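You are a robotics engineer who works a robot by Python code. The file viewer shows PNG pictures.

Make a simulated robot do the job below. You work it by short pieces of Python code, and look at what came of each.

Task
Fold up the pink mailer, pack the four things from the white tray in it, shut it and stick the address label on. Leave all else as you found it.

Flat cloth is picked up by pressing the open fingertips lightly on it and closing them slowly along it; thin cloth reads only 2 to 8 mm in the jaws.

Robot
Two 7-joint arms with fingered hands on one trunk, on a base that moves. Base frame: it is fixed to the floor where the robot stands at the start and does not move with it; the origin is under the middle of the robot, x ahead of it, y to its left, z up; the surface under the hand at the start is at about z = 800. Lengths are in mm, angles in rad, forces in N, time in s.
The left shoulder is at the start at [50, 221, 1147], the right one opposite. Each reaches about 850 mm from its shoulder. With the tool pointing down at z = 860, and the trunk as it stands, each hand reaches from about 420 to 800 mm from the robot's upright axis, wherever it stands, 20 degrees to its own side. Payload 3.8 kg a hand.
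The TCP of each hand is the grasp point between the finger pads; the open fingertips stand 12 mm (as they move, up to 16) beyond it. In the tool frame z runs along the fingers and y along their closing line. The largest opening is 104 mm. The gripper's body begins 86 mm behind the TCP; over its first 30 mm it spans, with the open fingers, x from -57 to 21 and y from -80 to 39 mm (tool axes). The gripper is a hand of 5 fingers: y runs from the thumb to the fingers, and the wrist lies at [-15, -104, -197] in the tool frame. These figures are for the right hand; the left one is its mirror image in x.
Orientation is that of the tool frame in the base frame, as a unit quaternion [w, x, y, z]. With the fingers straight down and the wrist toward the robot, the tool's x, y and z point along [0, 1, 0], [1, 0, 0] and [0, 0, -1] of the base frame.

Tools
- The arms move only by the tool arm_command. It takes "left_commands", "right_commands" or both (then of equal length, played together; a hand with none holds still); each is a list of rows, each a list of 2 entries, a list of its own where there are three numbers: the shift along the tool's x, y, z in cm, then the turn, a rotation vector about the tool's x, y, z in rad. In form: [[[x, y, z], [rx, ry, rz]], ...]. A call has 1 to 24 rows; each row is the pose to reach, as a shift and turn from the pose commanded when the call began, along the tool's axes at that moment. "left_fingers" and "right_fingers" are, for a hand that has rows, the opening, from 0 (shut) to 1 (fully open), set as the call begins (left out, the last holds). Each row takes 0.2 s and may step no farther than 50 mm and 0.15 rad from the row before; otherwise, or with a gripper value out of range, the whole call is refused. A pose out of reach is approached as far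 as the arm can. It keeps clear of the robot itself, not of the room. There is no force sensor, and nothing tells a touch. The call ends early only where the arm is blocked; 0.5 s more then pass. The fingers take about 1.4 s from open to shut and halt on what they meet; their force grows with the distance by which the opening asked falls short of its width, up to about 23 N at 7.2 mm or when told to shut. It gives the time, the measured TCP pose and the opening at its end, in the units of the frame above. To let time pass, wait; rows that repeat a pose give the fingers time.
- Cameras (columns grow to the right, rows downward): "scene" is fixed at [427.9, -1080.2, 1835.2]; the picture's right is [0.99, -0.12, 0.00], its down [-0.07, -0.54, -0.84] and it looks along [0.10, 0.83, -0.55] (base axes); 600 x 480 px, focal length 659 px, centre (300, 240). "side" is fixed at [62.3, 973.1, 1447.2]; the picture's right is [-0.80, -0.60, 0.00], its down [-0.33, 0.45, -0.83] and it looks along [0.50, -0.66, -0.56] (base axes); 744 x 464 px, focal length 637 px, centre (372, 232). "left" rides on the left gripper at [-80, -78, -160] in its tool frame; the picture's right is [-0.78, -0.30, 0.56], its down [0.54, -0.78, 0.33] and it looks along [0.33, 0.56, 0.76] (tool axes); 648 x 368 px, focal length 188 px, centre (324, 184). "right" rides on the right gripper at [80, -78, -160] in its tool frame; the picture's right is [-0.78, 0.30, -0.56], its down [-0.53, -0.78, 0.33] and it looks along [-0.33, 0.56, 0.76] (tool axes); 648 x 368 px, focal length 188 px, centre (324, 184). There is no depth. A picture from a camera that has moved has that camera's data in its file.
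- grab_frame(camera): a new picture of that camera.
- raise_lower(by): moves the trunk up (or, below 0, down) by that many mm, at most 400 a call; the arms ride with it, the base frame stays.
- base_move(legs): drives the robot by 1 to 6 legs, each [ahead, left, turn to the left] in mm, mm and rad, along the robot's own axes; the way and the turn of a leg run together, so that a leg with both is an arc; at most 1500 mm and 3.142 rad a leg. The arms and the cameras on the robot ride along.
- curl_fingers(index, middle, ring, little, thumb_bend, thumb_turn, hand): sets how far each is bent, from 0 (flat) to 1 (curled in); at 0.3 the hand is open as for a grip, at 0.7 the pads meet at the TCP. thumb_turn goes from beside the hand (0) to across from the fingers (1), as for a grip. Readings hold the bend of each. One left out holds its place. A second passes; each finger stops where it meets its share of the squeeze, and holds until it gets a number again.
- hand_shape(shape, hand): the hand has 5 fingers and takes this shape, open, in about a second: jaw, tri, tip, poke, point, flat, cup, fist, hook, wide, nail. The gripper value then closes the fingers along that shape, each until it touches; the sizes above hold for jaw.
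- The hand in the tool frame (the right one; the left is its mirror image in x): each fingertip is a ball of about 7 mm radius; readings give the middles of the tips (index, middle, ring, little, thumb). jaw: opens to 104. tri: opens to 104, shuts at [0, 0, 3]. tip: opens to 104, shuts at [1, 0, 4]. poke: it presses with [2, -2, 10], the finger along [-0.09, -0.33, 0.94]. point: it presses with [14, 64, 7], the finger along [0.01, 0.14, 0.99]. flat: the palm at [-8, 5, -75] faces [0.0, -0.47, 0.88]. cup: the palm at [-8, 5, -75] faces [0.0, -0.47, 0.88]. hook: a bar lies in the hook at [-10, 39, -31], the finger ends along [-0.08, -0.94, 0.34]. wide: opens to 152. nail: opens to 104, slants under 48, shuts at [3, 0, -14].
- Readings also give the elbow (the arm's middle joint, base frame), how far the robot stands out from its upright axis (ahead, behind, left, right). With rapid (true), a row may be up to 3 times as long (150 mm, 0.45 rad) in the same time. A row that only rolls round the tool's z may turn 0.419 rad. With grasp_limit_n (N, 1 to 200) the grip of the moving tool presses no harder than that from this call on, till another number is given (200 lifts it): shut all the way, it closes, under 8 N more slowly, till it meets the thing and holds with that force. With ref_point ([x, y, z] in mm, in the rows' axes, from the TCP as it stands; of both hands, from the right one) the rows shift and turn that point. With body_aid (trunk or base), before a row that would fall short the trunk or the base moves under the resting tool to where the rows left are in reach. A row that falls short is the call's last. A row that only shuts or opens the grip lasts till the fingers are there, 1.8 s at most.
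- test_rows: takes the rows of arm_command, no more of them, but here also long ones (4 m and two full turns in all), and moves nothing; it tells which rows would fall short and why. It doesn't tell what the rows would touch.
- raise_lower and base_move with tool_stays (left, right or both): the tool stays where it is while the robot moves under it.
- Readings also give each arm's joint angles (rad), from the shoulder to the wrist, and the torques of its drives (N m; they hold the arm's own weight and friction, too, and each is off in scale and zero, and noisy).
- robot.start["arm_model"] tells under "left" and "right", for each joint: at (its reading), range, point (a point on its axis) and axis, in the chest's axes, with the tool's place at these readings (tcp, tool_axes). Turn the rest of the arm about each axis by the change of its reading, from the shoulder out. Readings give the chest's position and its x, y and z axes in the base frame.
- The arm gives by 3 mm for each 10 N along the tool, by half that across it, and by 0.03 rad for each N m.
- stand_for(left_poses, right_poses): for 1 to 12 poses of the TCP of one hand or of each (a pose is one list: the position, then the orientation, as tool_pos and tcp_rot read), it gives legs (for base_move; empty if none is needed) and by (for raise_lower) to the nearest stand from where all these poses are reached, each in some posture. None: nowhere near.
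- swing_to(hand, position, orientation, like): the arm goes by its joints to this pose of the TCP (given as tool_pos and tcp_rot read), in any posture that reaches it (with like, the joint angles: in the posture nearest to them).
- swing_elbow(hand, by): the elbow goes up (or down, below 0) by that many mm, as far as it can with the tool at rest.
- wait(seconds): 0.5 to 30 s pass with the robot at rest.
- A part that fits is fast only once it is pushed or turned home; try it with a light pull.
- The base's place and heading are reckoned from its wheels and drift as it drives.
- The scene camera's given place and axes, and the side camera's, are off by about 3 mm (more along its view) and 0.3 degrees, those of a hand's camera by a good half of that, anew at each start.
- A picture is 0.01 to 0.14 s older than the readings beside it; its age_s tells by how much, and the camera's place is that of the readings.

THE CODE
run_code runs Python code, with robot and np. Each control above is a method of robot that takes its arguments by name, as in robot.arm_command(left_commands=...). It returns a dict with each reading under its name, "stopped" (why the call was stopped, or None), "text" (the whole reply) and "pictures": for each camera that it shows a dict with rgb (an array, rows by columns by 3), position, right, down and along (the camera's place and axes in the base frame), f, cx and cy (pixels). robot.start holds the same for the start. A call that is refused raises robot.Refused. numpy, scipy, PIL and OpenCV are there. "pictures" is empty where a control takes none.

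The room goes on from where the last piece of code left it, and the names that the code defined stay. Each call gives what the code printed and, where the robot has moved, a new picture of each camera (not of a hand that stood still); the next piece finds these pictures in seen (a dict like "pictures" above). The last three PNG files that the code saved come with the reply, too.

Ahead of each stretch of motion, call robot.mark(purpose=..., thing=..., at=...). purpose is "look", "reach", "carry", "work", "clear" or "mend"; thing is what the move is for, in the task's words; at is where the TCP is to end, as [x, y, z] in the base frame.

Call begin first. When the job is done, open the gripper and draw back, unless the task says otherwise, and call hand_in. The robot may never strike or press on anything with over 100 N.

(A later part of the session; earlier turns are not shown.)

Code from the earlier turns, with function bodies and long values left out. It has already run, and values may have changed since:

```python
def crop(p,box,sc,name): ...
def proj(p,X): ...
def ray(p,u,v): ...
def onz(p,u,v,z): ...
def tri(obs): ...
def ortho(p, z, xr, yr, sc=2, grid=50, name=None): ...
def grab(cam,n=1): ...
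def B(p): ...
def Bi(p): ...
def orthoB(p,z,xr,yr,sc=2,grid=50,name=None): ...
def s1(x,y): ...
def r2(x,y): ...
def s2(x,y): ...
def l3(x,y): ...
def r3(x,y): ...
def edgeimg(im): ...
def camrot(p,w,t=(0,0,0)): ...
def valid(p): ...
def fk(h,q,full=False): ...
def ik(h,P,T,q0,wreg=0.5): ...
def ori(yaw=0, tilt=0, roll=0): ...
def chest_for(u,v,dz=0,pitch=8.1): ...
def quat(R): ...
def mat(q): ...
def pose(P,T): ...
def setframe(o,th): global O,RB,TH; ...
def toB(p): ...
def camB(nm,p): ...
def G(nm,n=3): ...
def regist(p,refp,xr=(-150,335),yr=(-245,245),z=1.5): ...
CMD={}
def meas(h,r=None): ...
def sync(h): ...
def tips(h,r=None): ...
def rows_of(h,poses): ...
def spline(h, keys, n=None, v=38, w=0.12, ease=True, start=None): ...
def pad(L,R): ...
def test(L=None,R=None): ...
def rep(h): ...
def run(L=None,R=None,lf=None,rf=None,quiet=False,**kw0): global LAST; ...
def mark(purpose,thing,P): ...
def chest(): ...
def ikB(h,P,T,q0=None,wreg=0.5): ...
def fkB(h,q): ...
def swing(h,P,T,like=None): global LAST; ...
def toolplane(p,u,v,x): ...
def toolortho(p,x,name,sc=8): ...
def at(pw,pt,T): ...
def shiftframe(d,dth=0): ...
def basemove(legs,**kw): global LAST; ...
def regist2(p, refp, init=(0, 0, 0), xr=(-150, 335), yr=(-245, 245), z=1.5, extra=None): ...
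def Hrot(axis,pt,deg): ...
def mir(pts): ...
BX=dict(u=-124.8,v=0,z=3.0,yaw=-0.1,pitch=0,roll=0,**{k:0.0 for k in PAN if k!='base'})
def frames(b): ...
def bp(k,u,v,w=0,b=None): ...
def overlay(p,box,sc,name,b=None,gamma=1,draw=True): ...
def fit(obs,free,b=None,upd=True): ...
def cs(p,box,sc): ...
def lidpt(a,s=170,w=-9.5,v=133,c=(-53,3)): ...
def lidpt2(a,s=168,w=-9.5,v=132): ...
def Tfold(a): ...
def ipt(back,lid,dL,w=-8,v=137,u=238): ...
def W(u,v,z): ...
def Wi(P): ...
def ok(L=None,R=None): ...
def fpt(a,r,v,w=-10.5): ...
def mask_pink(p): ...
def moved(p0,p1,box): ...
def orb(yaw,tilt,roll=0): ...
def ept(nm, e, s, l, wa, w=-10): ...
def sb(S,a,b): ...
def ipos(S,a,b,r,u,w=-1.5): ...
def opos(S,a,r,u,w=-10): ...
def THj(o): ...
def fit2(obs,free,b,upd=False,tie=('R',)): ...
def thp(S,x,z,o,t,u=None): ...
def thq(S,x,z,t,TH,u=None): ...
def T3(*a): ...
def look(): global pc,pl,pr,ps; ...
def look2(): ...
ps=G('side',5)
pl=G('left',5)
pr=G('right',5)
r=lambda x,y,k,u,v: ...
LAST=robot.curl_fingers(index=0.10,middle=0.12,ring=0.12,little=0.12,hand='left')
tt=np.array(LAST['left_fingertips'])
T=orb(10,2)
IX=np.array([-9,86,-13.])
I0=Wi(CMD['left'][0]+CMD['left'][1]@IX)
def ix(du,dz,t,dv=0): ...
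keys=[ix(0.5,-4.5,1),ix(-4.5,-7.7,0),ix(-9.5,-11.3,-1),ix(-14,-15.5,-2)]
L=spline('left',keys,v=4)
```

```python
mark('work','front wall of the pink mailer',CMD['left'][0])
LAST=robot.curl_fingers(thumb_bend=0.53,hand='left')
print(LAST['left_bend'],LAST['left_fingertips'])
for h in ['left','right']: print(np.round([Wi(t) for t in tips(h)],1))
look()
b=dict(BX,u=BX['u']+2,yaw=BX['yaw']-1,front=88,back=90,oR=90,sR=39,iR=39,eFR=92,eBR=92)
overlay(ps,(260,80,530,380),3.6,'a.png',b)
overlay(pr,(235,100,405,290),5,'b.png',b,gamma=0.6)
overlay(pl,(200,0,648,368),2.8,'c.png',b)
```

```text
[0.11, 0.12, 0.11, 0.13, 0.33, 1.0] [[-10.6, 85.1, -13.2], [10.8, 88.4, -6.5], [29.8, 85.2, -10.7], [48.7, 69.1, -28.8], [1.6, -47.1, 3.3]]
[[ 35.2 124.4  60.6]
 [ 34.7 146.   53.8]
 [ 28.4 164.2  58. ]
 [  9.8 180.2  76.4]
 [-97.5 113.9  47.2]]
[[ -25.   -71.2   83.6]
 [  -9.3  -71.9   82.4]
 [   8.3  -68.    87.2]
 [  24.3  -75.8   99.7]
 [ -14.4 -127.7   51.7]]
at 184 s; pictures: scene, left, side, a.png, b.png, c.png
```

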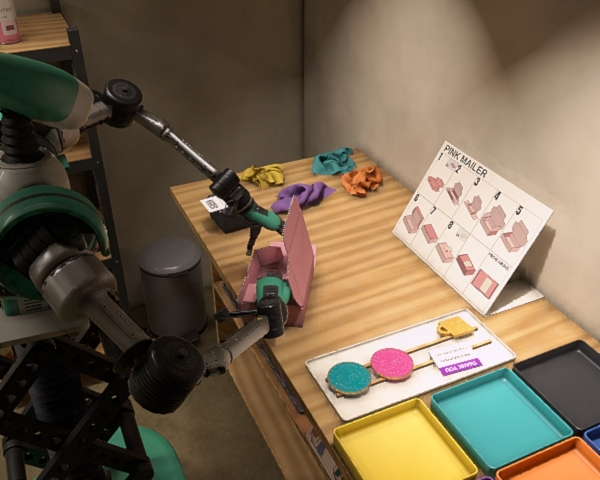

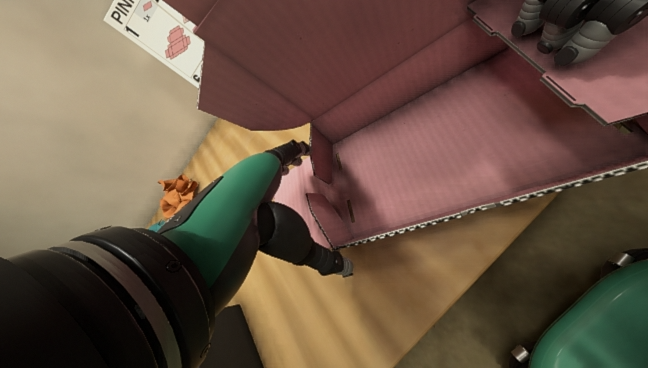

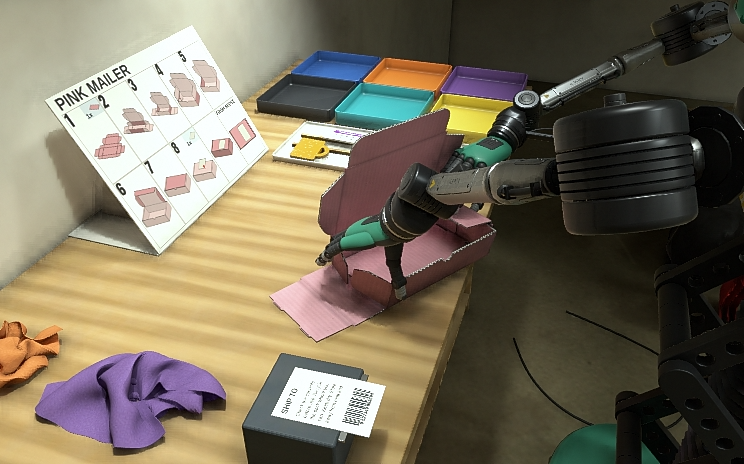

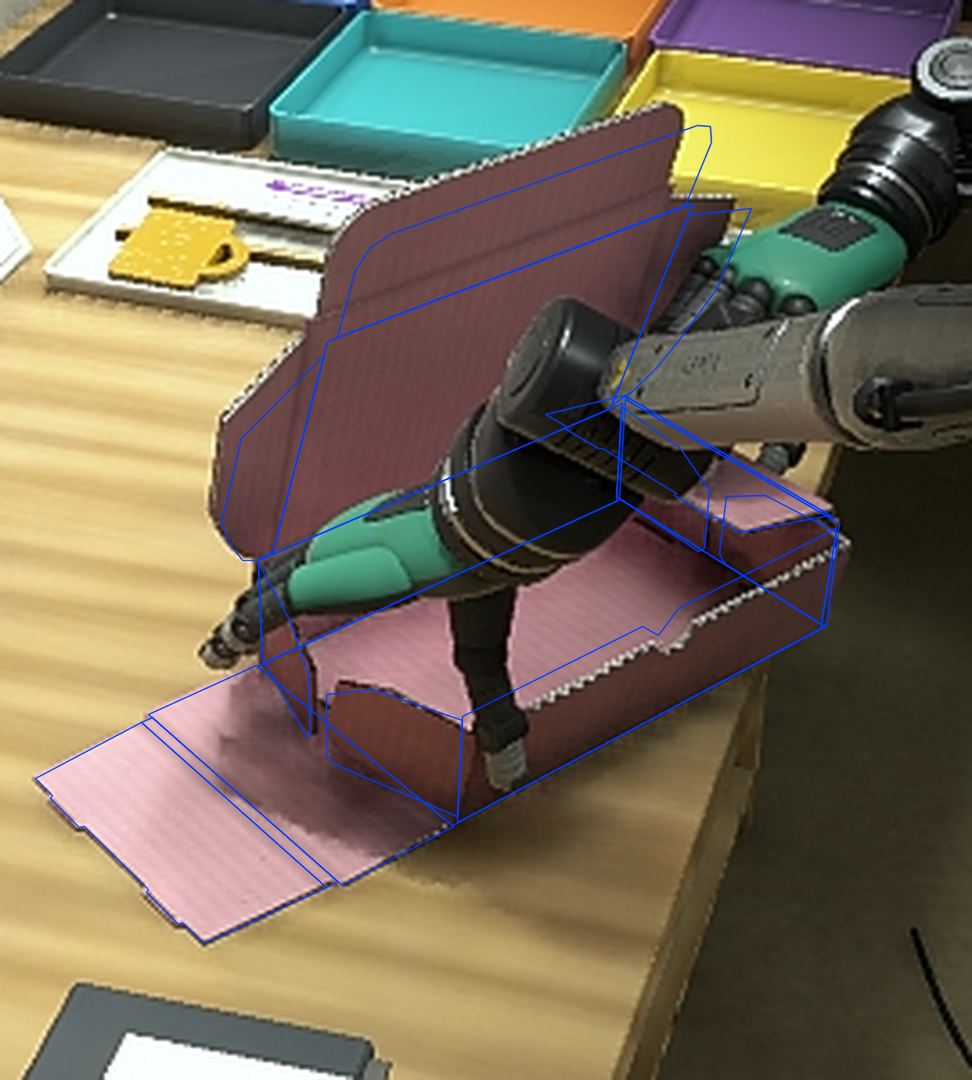

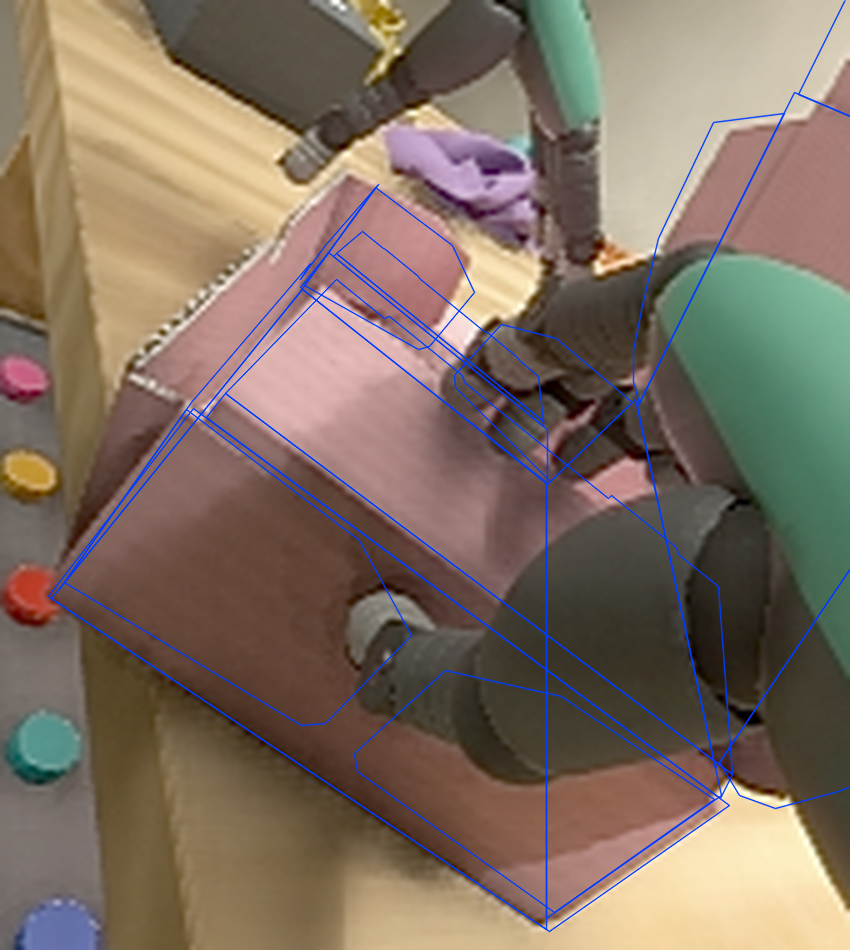

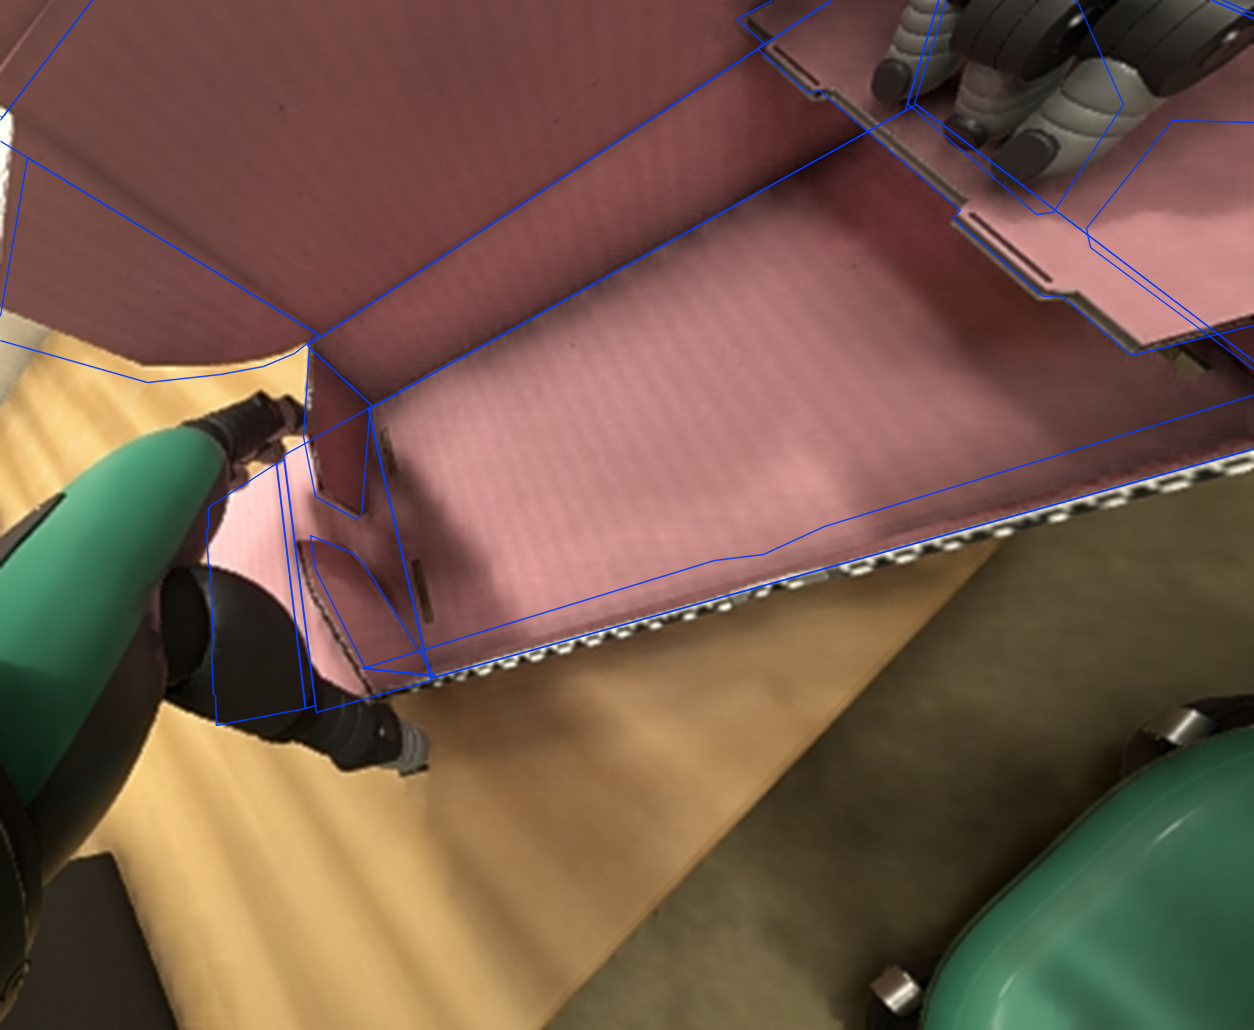

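```python
Ic=CMD['left'][0]+CMD['left'][1]@IX
BX.update(u=BX['u']+2,yaw=BX['yaw']-1,back=90,lid=14.5)
k=at(Ic,IX,orb(19,-3))
L=spline('left',[k],w=0.05); print(len(L),ok(L=L))
mark('work','front wall of the pink mailer',k[0])
run(L=L)
print(LAST['left_bend']); print(np.round([Wi(t) for t in tips('left')],1))
```

```text
5 True
EXTRA ["left joints allow a turn about the tool's z of: [0.349, -2.269]"]
left P [-60.5 117.7  50.5] err [-0.3  0.7  0.8] rot [-0.003 -0.002 -0.004] w 125.4 elbow [-330.  375.  414.]
   q [1.674, 0.648, -2.11, 1.642, 0.92, -0.696, 1.178] tau [16.5, -0.74, 4.83, -1.05, -0.72, 0.32, 0.11]
   tips tool [[-13.1, 91.3, -17.0], [10.8, 88.4, -6.5], [29.8, 85.2, -10.7], [48.7, 69.1, -28.8], [1.6, -47.1, 3.3]]
   index [26.  83.5 63. ] thumb [-106.   130.3   49.5]
[0.05, 0.12, 0.11, 0.13, 0.33, 1.0]
[[ 37.5 122.8  63. ]
 [ 26.5 144.3  52.6]
 [ 17.6 161.3  56.9]
 [ -2.9 174.4  75.7]
 [-99.1  91.8  49.5]]
at 186 s; pictures: scene, left, side
```

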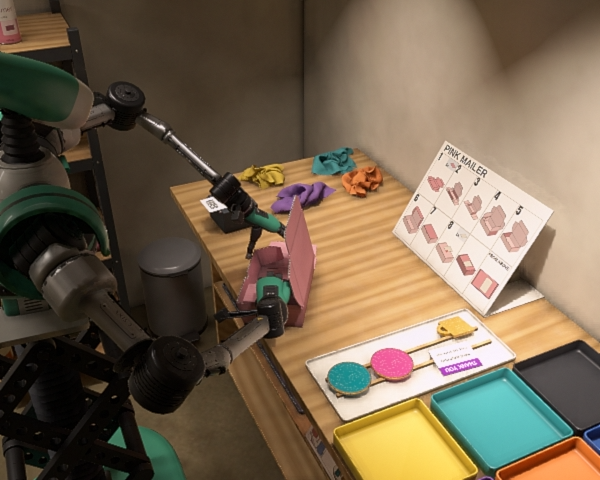

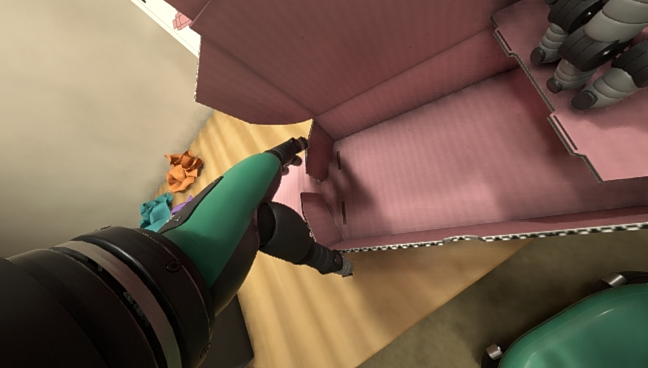

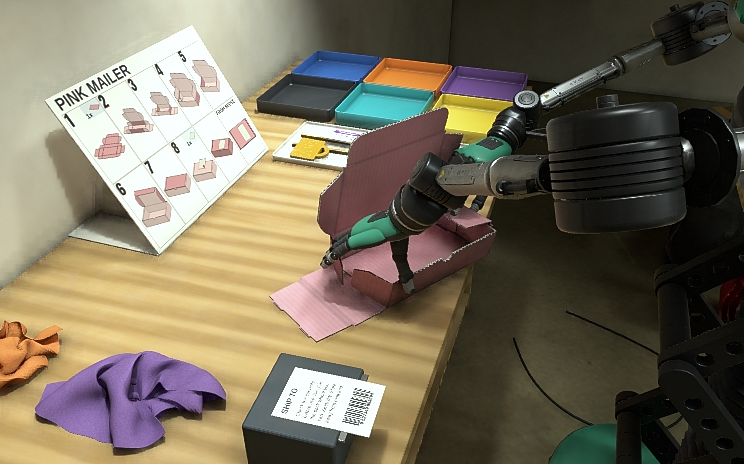

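```python
LAST=robot.curl_fingers(thumb_bend=0.53,thumb_turn=1.0,hand='left')
print(LAST['left_bend'],LAST['left_fingertips'],LAST['time_s'])
for h in ['left','right']: print(np.round([Wi(t) for t in tips(h)],1))
look()
b=dict(BX,front=88,back=90,oR=90,sR=39,iR=39,eFR=92,eBR=92)
overlay(ps,(260,80,530,380),3.6,'a.png',b)
overlay(pr,(235,100,405,290),5,'b.png',b,gamma=0.6)
overlay(pl,(200,0,648,368),2.8,'c.png',b)
```

```text
[0.06, 0.12, 0.11, 0.13, 0.33, 1.0] [[-13.5, 91.6, -19.0], [10.8, 88.4, -6.5], [29.8, 85.2, -10.7], [48.7, 69.1, -28.8], [-2.1, -47.7, 3.8]] 186.9
[[ 37.9 122.5  64.5]
 [ 26.5 144.2  52.1]
 [ 17.6 161.3  56.5]
 [ -2.8 174.4  75.3]
 [-98.6  88.3  49. ]]
[[ -26.2  -73.2   81.8]
 [  -8.5  -72.4   81.2]
 [   7.4  -68.6   87. ]
 [  23.5  -76.1   99.6]
 [ -14.2 -128.8   51.6]]
at 187 s; pictures: scene, side, a.png, b.png, c.png
```

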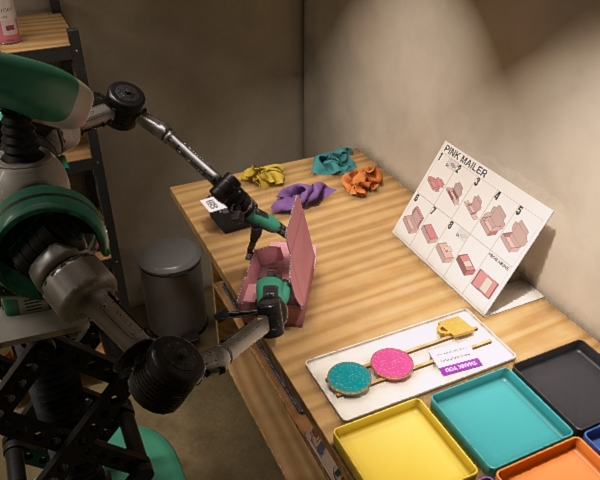

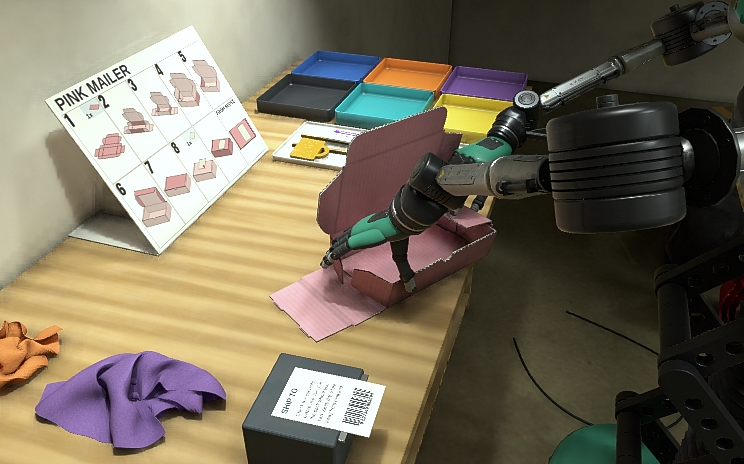

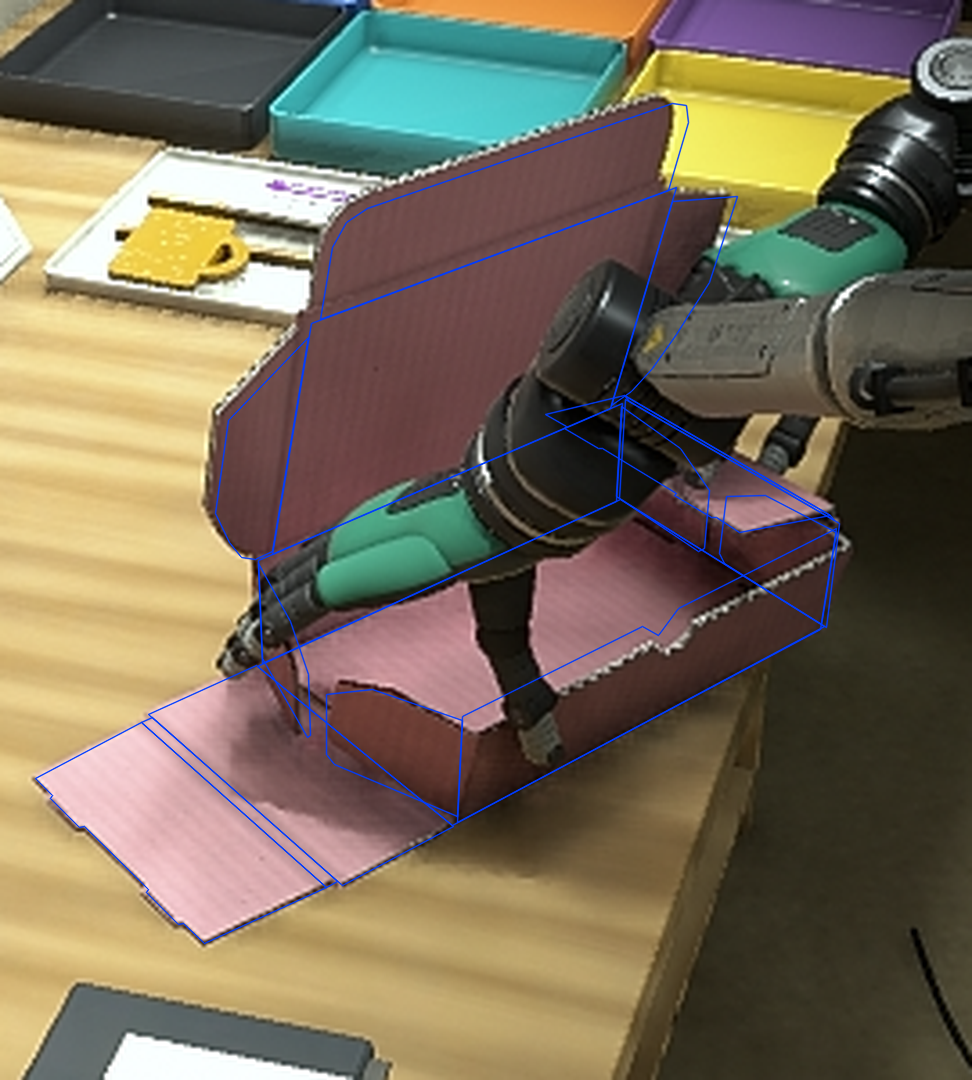

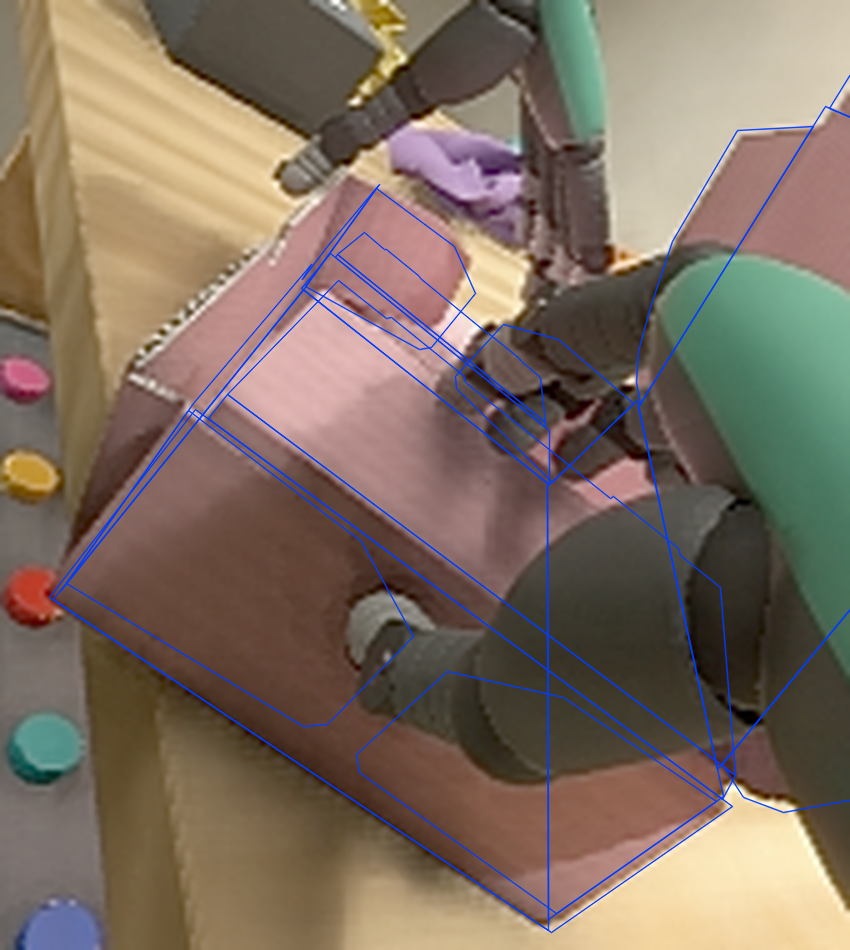

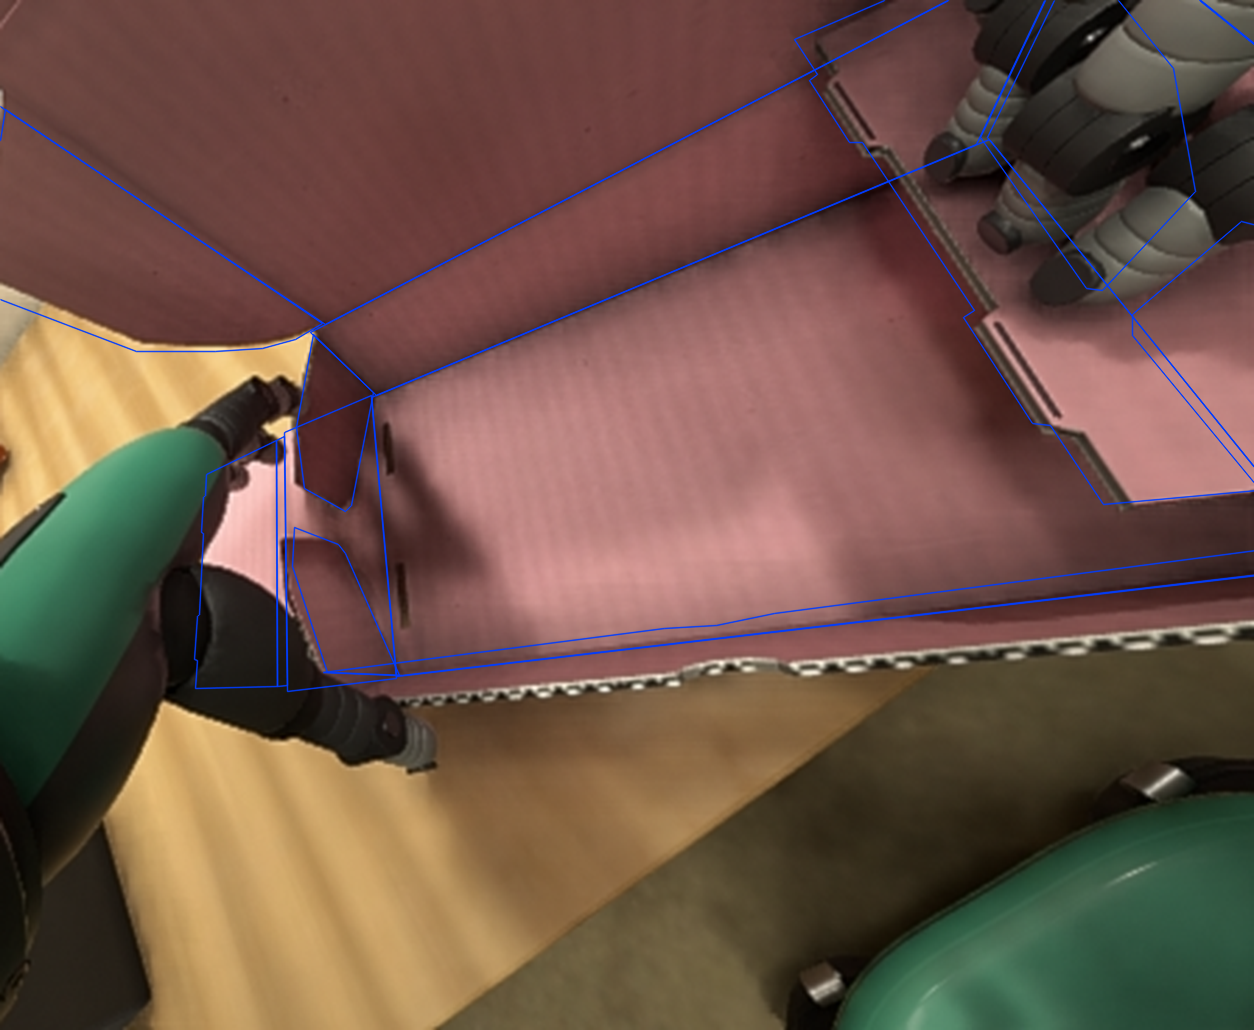

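```python
pr=G('right',8); pc=G('scene',8); pl=G('left',8)
overlay(pr,(275,95,345,165),13,'a.png',draw=False,gamma=0.7)
overlay(pc,(230,215,290,275),15,'b.png',draw=False,gamma=0.7)
overlay(pl,(280,220,370,290),12,'c.png',draw=False,gamma=0.6)
print(LAST['text'])
```

```text
time_s: 186.9
left_tool_pos: [505.8, 354.4, 850.3]
left_tcp_rot: [-0.017, 0.68, 0.733, -0.02]
left_gripper_width: 125.8
left_shape: fingers
left_bend: [0.06, 0.12, 0.11, 0.13, 0.33, 1.0]
left_fingertips: [[-13.5, 91.6, -19.0], [10.8, 88.4, -6.5], [29.8, 85.2, -10.7], [48.7, 69.1, -28.8], [-2.1, -47.7, 3.8]]
left_joint angles: [1.674, 0.648, -2.11, 1.642, 0.922, -0.696, 1.176]
left_joint torques: [16.54, -0.7, 5.02, -0.63, -0.8, 0.35, 0.11]
left_elbow: [170.1, 516.0, 1214.1]
right_tool_pos: [490.5, 127.1, 859.5]
right_tcp_rot: [0.013, 0.046, 0.965, 0.259]
right_gripper_width: 48.9
right_shape: fingers
right_bend: [0.35, 0.37, 0.35, 0.36, 0.66, 0.99]
right_fingertips: [[6.7, 51.7, 4.1], [-10.9, 49.7, 3.7], [-27.2, 53.7, -0.7], [-42.0, 51.4, -16.5], [3.5, -12.6, 1.8]]
right_joint angles: [0.775, 1.014, -1.215, 1.737, -0.784, 0.421, 1.693]
right_joint torques: [12.08, 5.08, 9.3, 3.28, 0.38, 0.03, 0.15]
right_elbow: [305.6, -313.2, 1093.5]
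trunk travel left (down, up): [-295.0, 161.0]
robot x, y, heading: [21.1, 75.5, 0.315]
stands out: [647.0, 371.0, 456.0, 528.0]
chest position: [11.7, 68.3, 1224.1]
chest axes: [[0.9488, 0.3081, -0.0693], [-0.3088, 0.9511, 0.0], [0.0659, 0.0214, 0.9976]]
at 187 s; pictures: a.png, b.png, c.png
```

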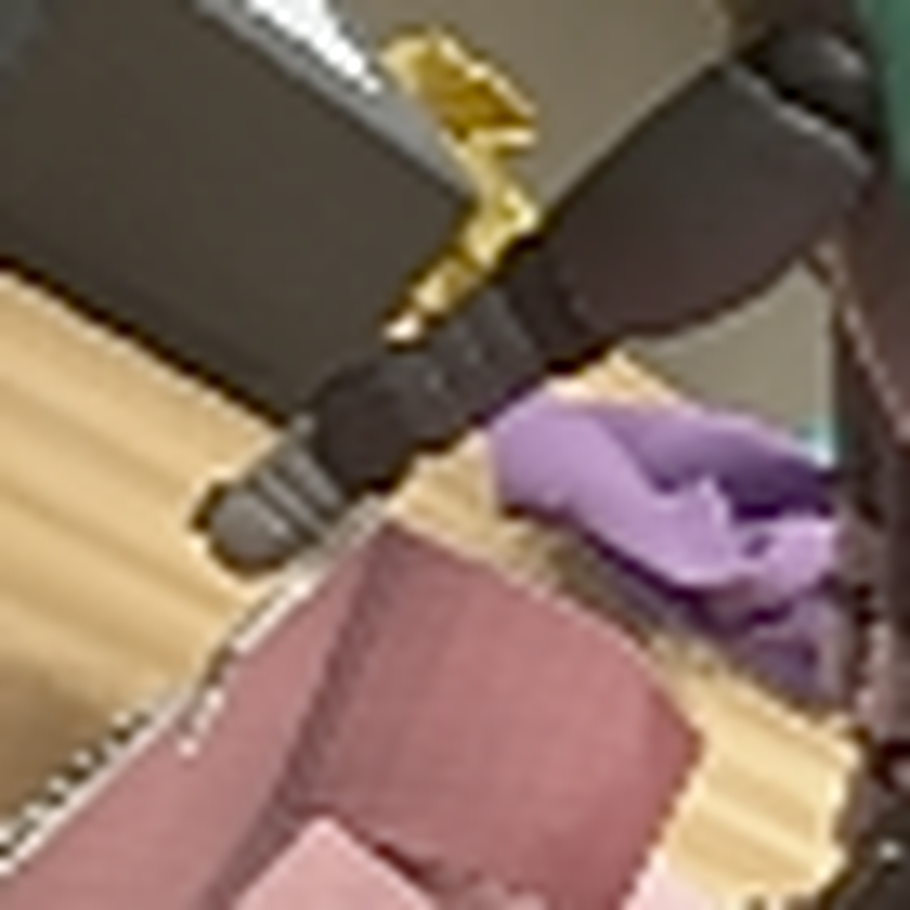

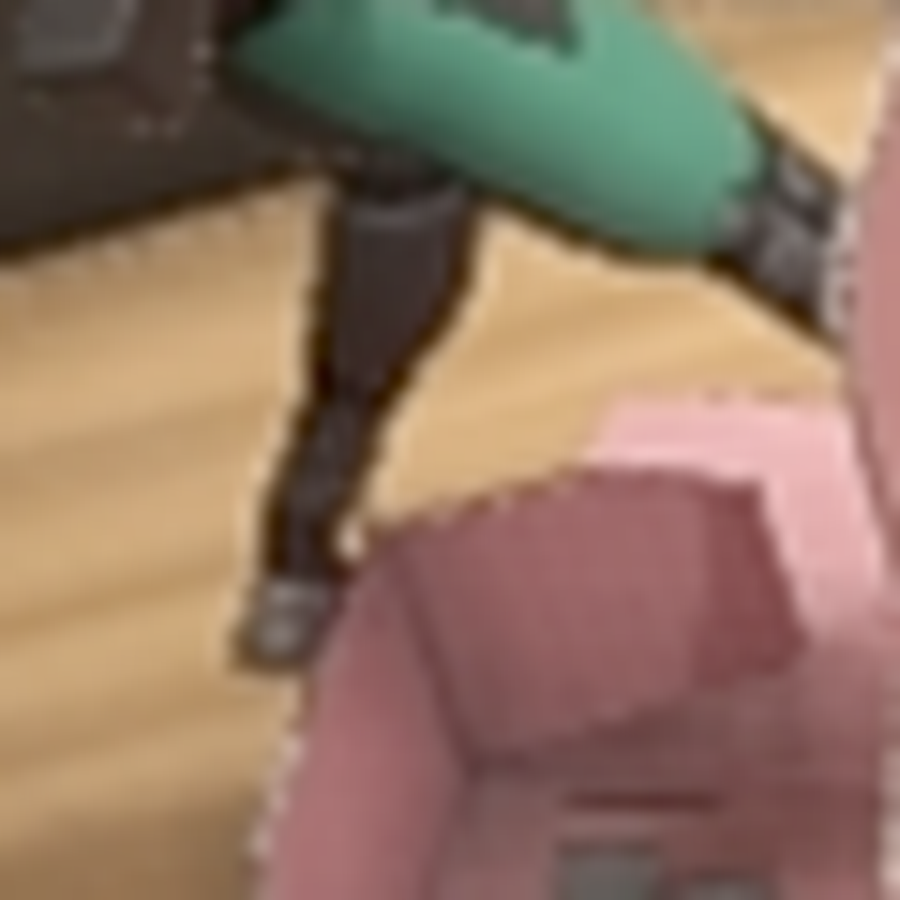

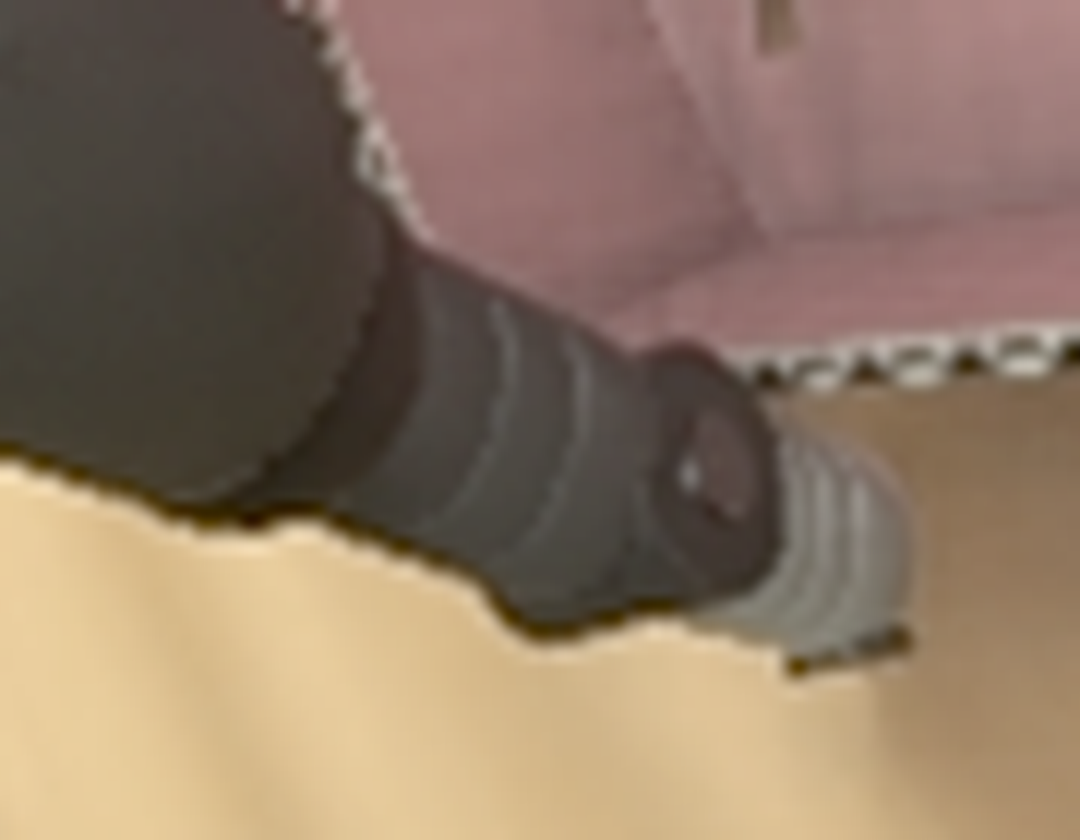

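```python
IX2=np.array([-11,88,-15.5])
Ic=CMD['left'][0]+CMD['left'][1]@IX2
d=W(-1.5,0,3)-W(0,0,3)
k=at(Ic+d,IX2,orb(35,-4))
print(np.round([Wi(k[0]+k[1]@x) for x in LAST['left_fingertips']],1), np.round(Wi(k[0]+k[1]@[-80,-78,-160])))
L=spline('left',[k],w=0.05); print(len(L),ok(L=L))
mark('work','front wall of the pink mailer',k[0])
run(L=L)
print(LAST['left_bend']); print(np.round([Wi(t) for t in tips('left')],1))
look()
b=dict(BX,front=88,back=90,oR=90,sR=39,iR=39,eFR=92,eBR=92)
overlay(ps,(260,80,530,380),3.6,'a.png',b)
overlay(pr,(235,100,405,290),5,'b.png',b,gamma=0.6)
overlay(pl,(200,0,648,368),2.8,'c.png',b)
```

```text
[[ 37.3 123.7  63.8]
 [ 20.  141.3  51.6]
 [  6.8 155.2  56. ]
 [-16.2 162.2  75.2]
 [-84.4  52.4  50.8]] [-55. -22. 216.]
8 True
EXTRA ["left joints allow a turn about the tool's z of: [0.524, -1.92]"]
left P [-68.1  94.9  50.4] err [-1.2  1.5 -0.9] rot [-0.003  0.001 -0.01 ] w 134.9 elbow [-318.  351.  407.]
   q [1.649, 0.553, -2.063, 1.646, 0.881, -0.93, 1.497] tau [17.24, -0.74, 5.48, -0.29, -0.89, 0.12, 0.21]
   tips tool [[-15.3, 91.0, -19.1], [10.8, 88.4, -6.5], [29.8, 85.2, -10.7], [48.7, 69.1, -28.8], [-12.5, -57.5, 1.7]]
   index [24.5 83.2 63.1] thumb [-125.1   80.3   52.8]
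[0.05, 0.12, 0.11, 0.13, 0.32, 0.99]
[[ 36.4 121.7  63.1]
 [ 18.8 141.2  50.6]
 [  5.6 155.3  54.9]
 [-17.3 162.6  74.1]
 [-88.5  39.4  52.8]]
at 190 s; pictures: scene, left, side, a.png, b.png, c.png
```

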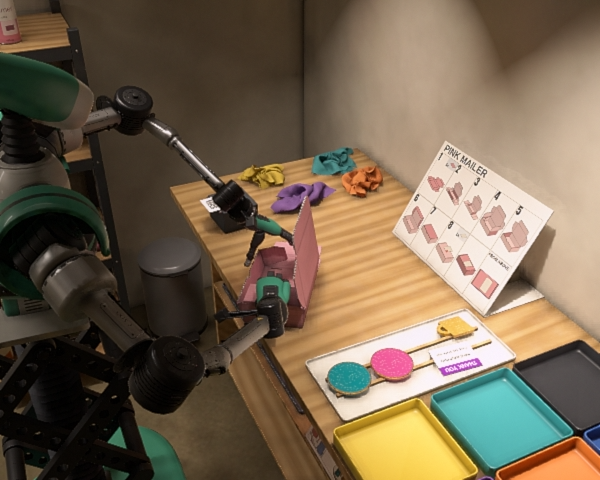

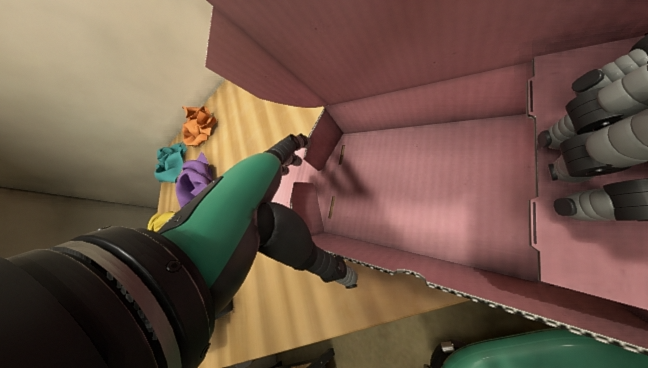

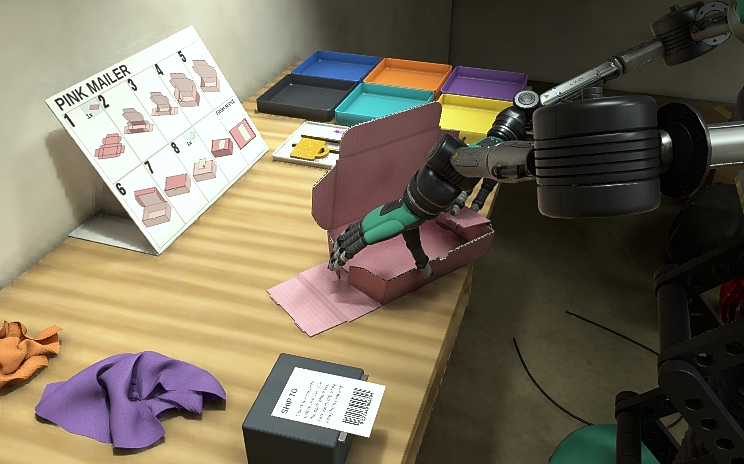

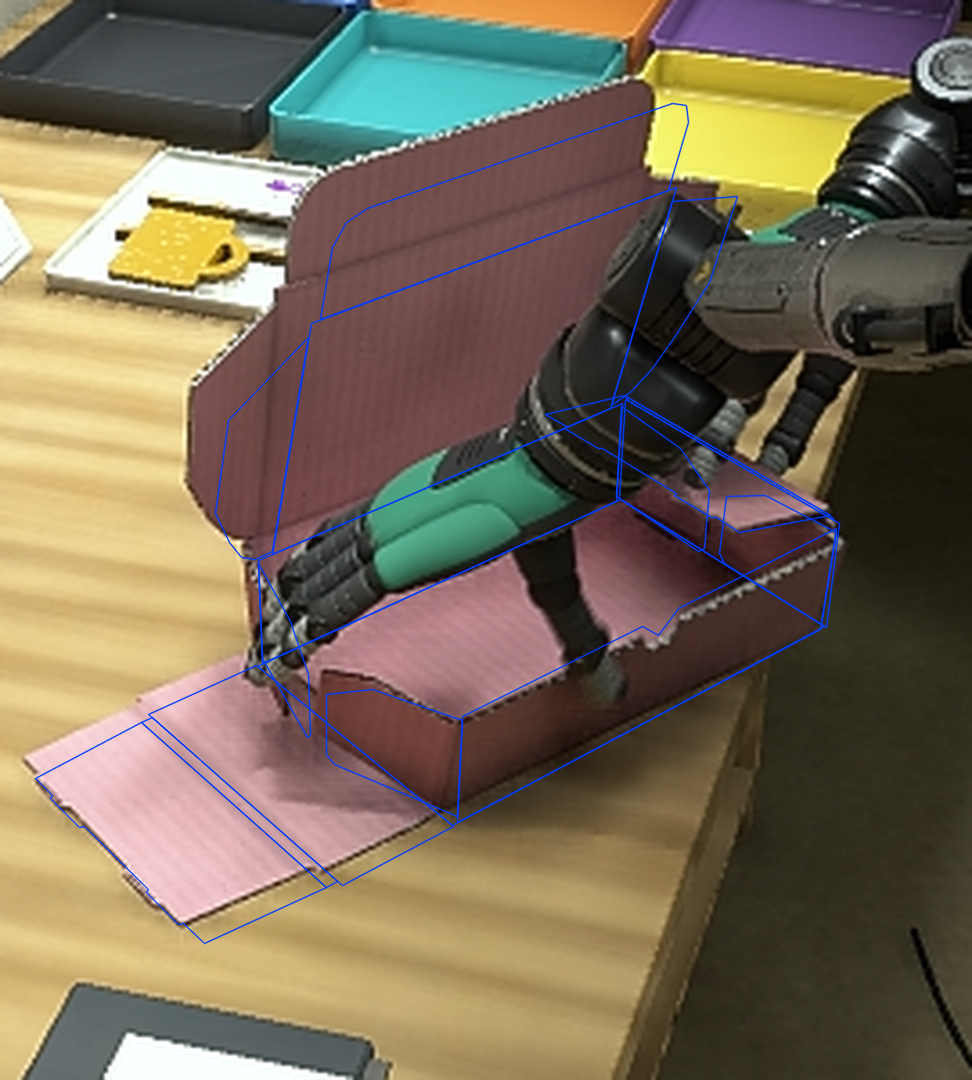

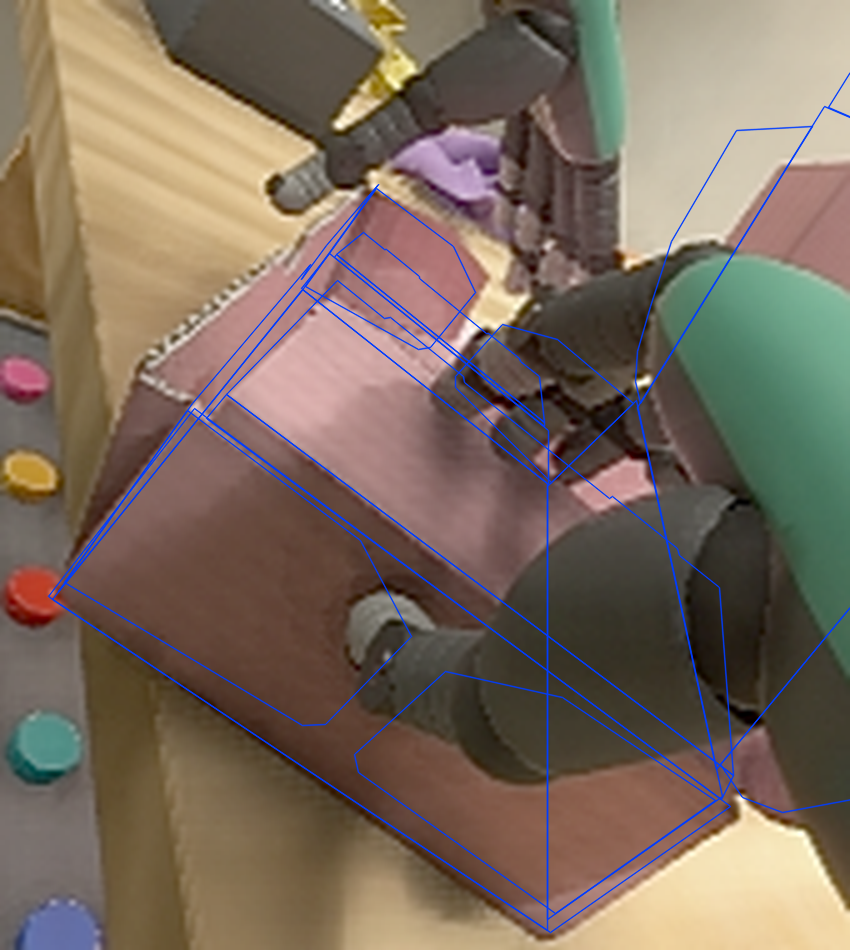

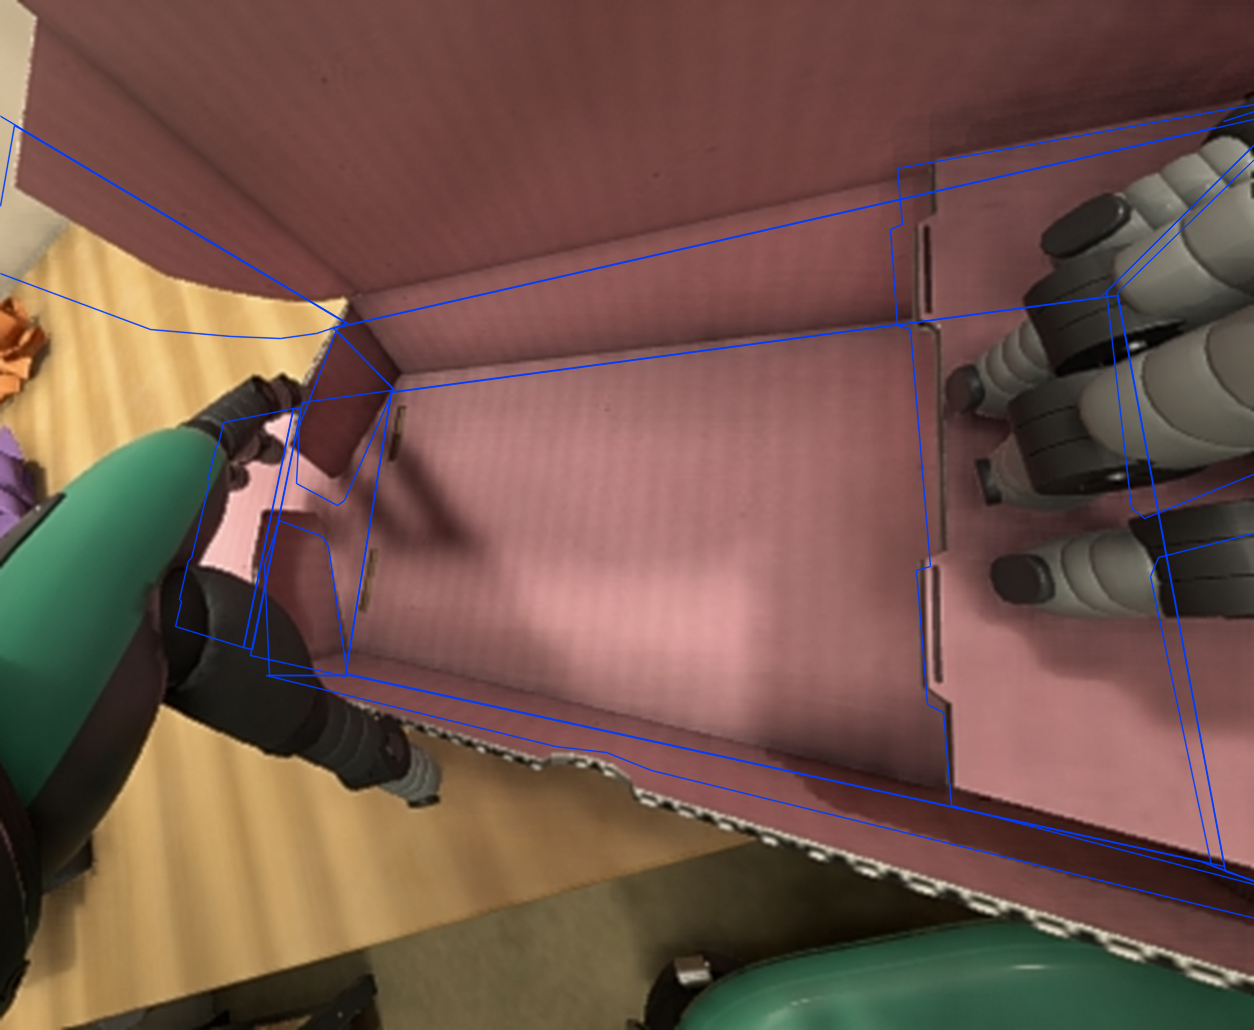

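```python
ps=G('side',5);pc=G('scene',5);pl=G('left',5);pr=G('right',5)
s=cs(ps,(260,80),3.6); l=cs(pl,(200,0),2.8); r=cs(pr,(235,100),5)
obs=[s(182,923,'iL',-66,240),s(25,762,'iL',66,240),s(138,700,'oL',73,176),s(461,719,'front',-131,113),s(843,541,'front',-131,-113),s(324,671,'eFL',-113,180),s(190,385,'dL',247,155),s(718,184,'dR',247,-155),
l(349,299,'back',131,113),l(402,374,'base',72,113),l(402,407,'base',50,110),l(394,460,'base',26,110),l(373,550,'base',-26,110),l(364,610,'base',-50,110),l(340,476,'eBL',77,178),l(17,185,'dL',247,155),l(585,760,'front',-121,0),
l(934,164,'iR',66,-240),l(950,789,'iR',-66,-240),l(922,563,'iR',-26,-242),l(920,320,'iR',26,-242),
r(548,937,'base',72,-116),r(55,598,'base',-72,-116),r(140,372,'front',-131,-113),r(317,309,'iR',-66,-240),r(197,408,'oR',-73,-176),r(737,812,'oR',73,-176)]
b=fit2(obs,['u','v','yaw','front','back','eFL','eBL','lid','oR','iR'],dict(BX,oR=90,sR=39,iR=39,eFR=92,eBR=92),upd=True)
overlay(ps,(430,170,520,260),10,'a.png',gamma=0.7,draw=False)
overlay(pr,(235,100,405,290),5,'b.png',gamma=0.6)
overlay(pl,(200,0,648,368),2.8,'c.png')
for h in ['left','right']: print(np.round([Wi(t) for t in tips(h)],1))
```

```text
{'u': -67.2, 'v': -2.8, 'yaw': -34.7, 'front': 77.8, 'back': 83.0, 'eFL': 71.3, 'eBL': 74.7, 'lid': 16.9, 'oR': 85.8, 'iR': 43.1} res [-1.1, 0.8, -0.5, -1.0, 0.4, -0.4, -1.2, 1.0, 1.1, 0.6, 0.1, 0.1, 1.1, 0.4, 0.5, -0.7, -0.9, -2.1, 0.5, 0.0, -0.4, 2.0, -0.6, -1.3, -0.1, 2.6, -0.4, -1.2, -0.1, 0.3, -1.7, -0.5, 2.4, 1.2, -1.3, 0.3, -1.3, -0.5, 1.5, -0.0, 0.4, 1.0, -0.4, 0.6, 0.7, -1.5, 2.4, -0.8, 3.3, -1.9, -1.3, 0.6, -0.5, 4.1]
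[[ 26.4 122.9  63.1]
 [  8.  141.7  50.6]
 [ -5.7 155.2  54.9]
 [-28.9 161.5  74.1]
 [-94.9  35.4  52.8]]
[[ -27.   -73.4   82.8]
 [ -11.   -69.3   84. ]
 [   5.7  -68.4   87. ]
 [  22.1  -75.2   99.6]
 [ -13.4 -129.5   51.6]]
at 190 s; pictures: a.png, b.png, c.png
```

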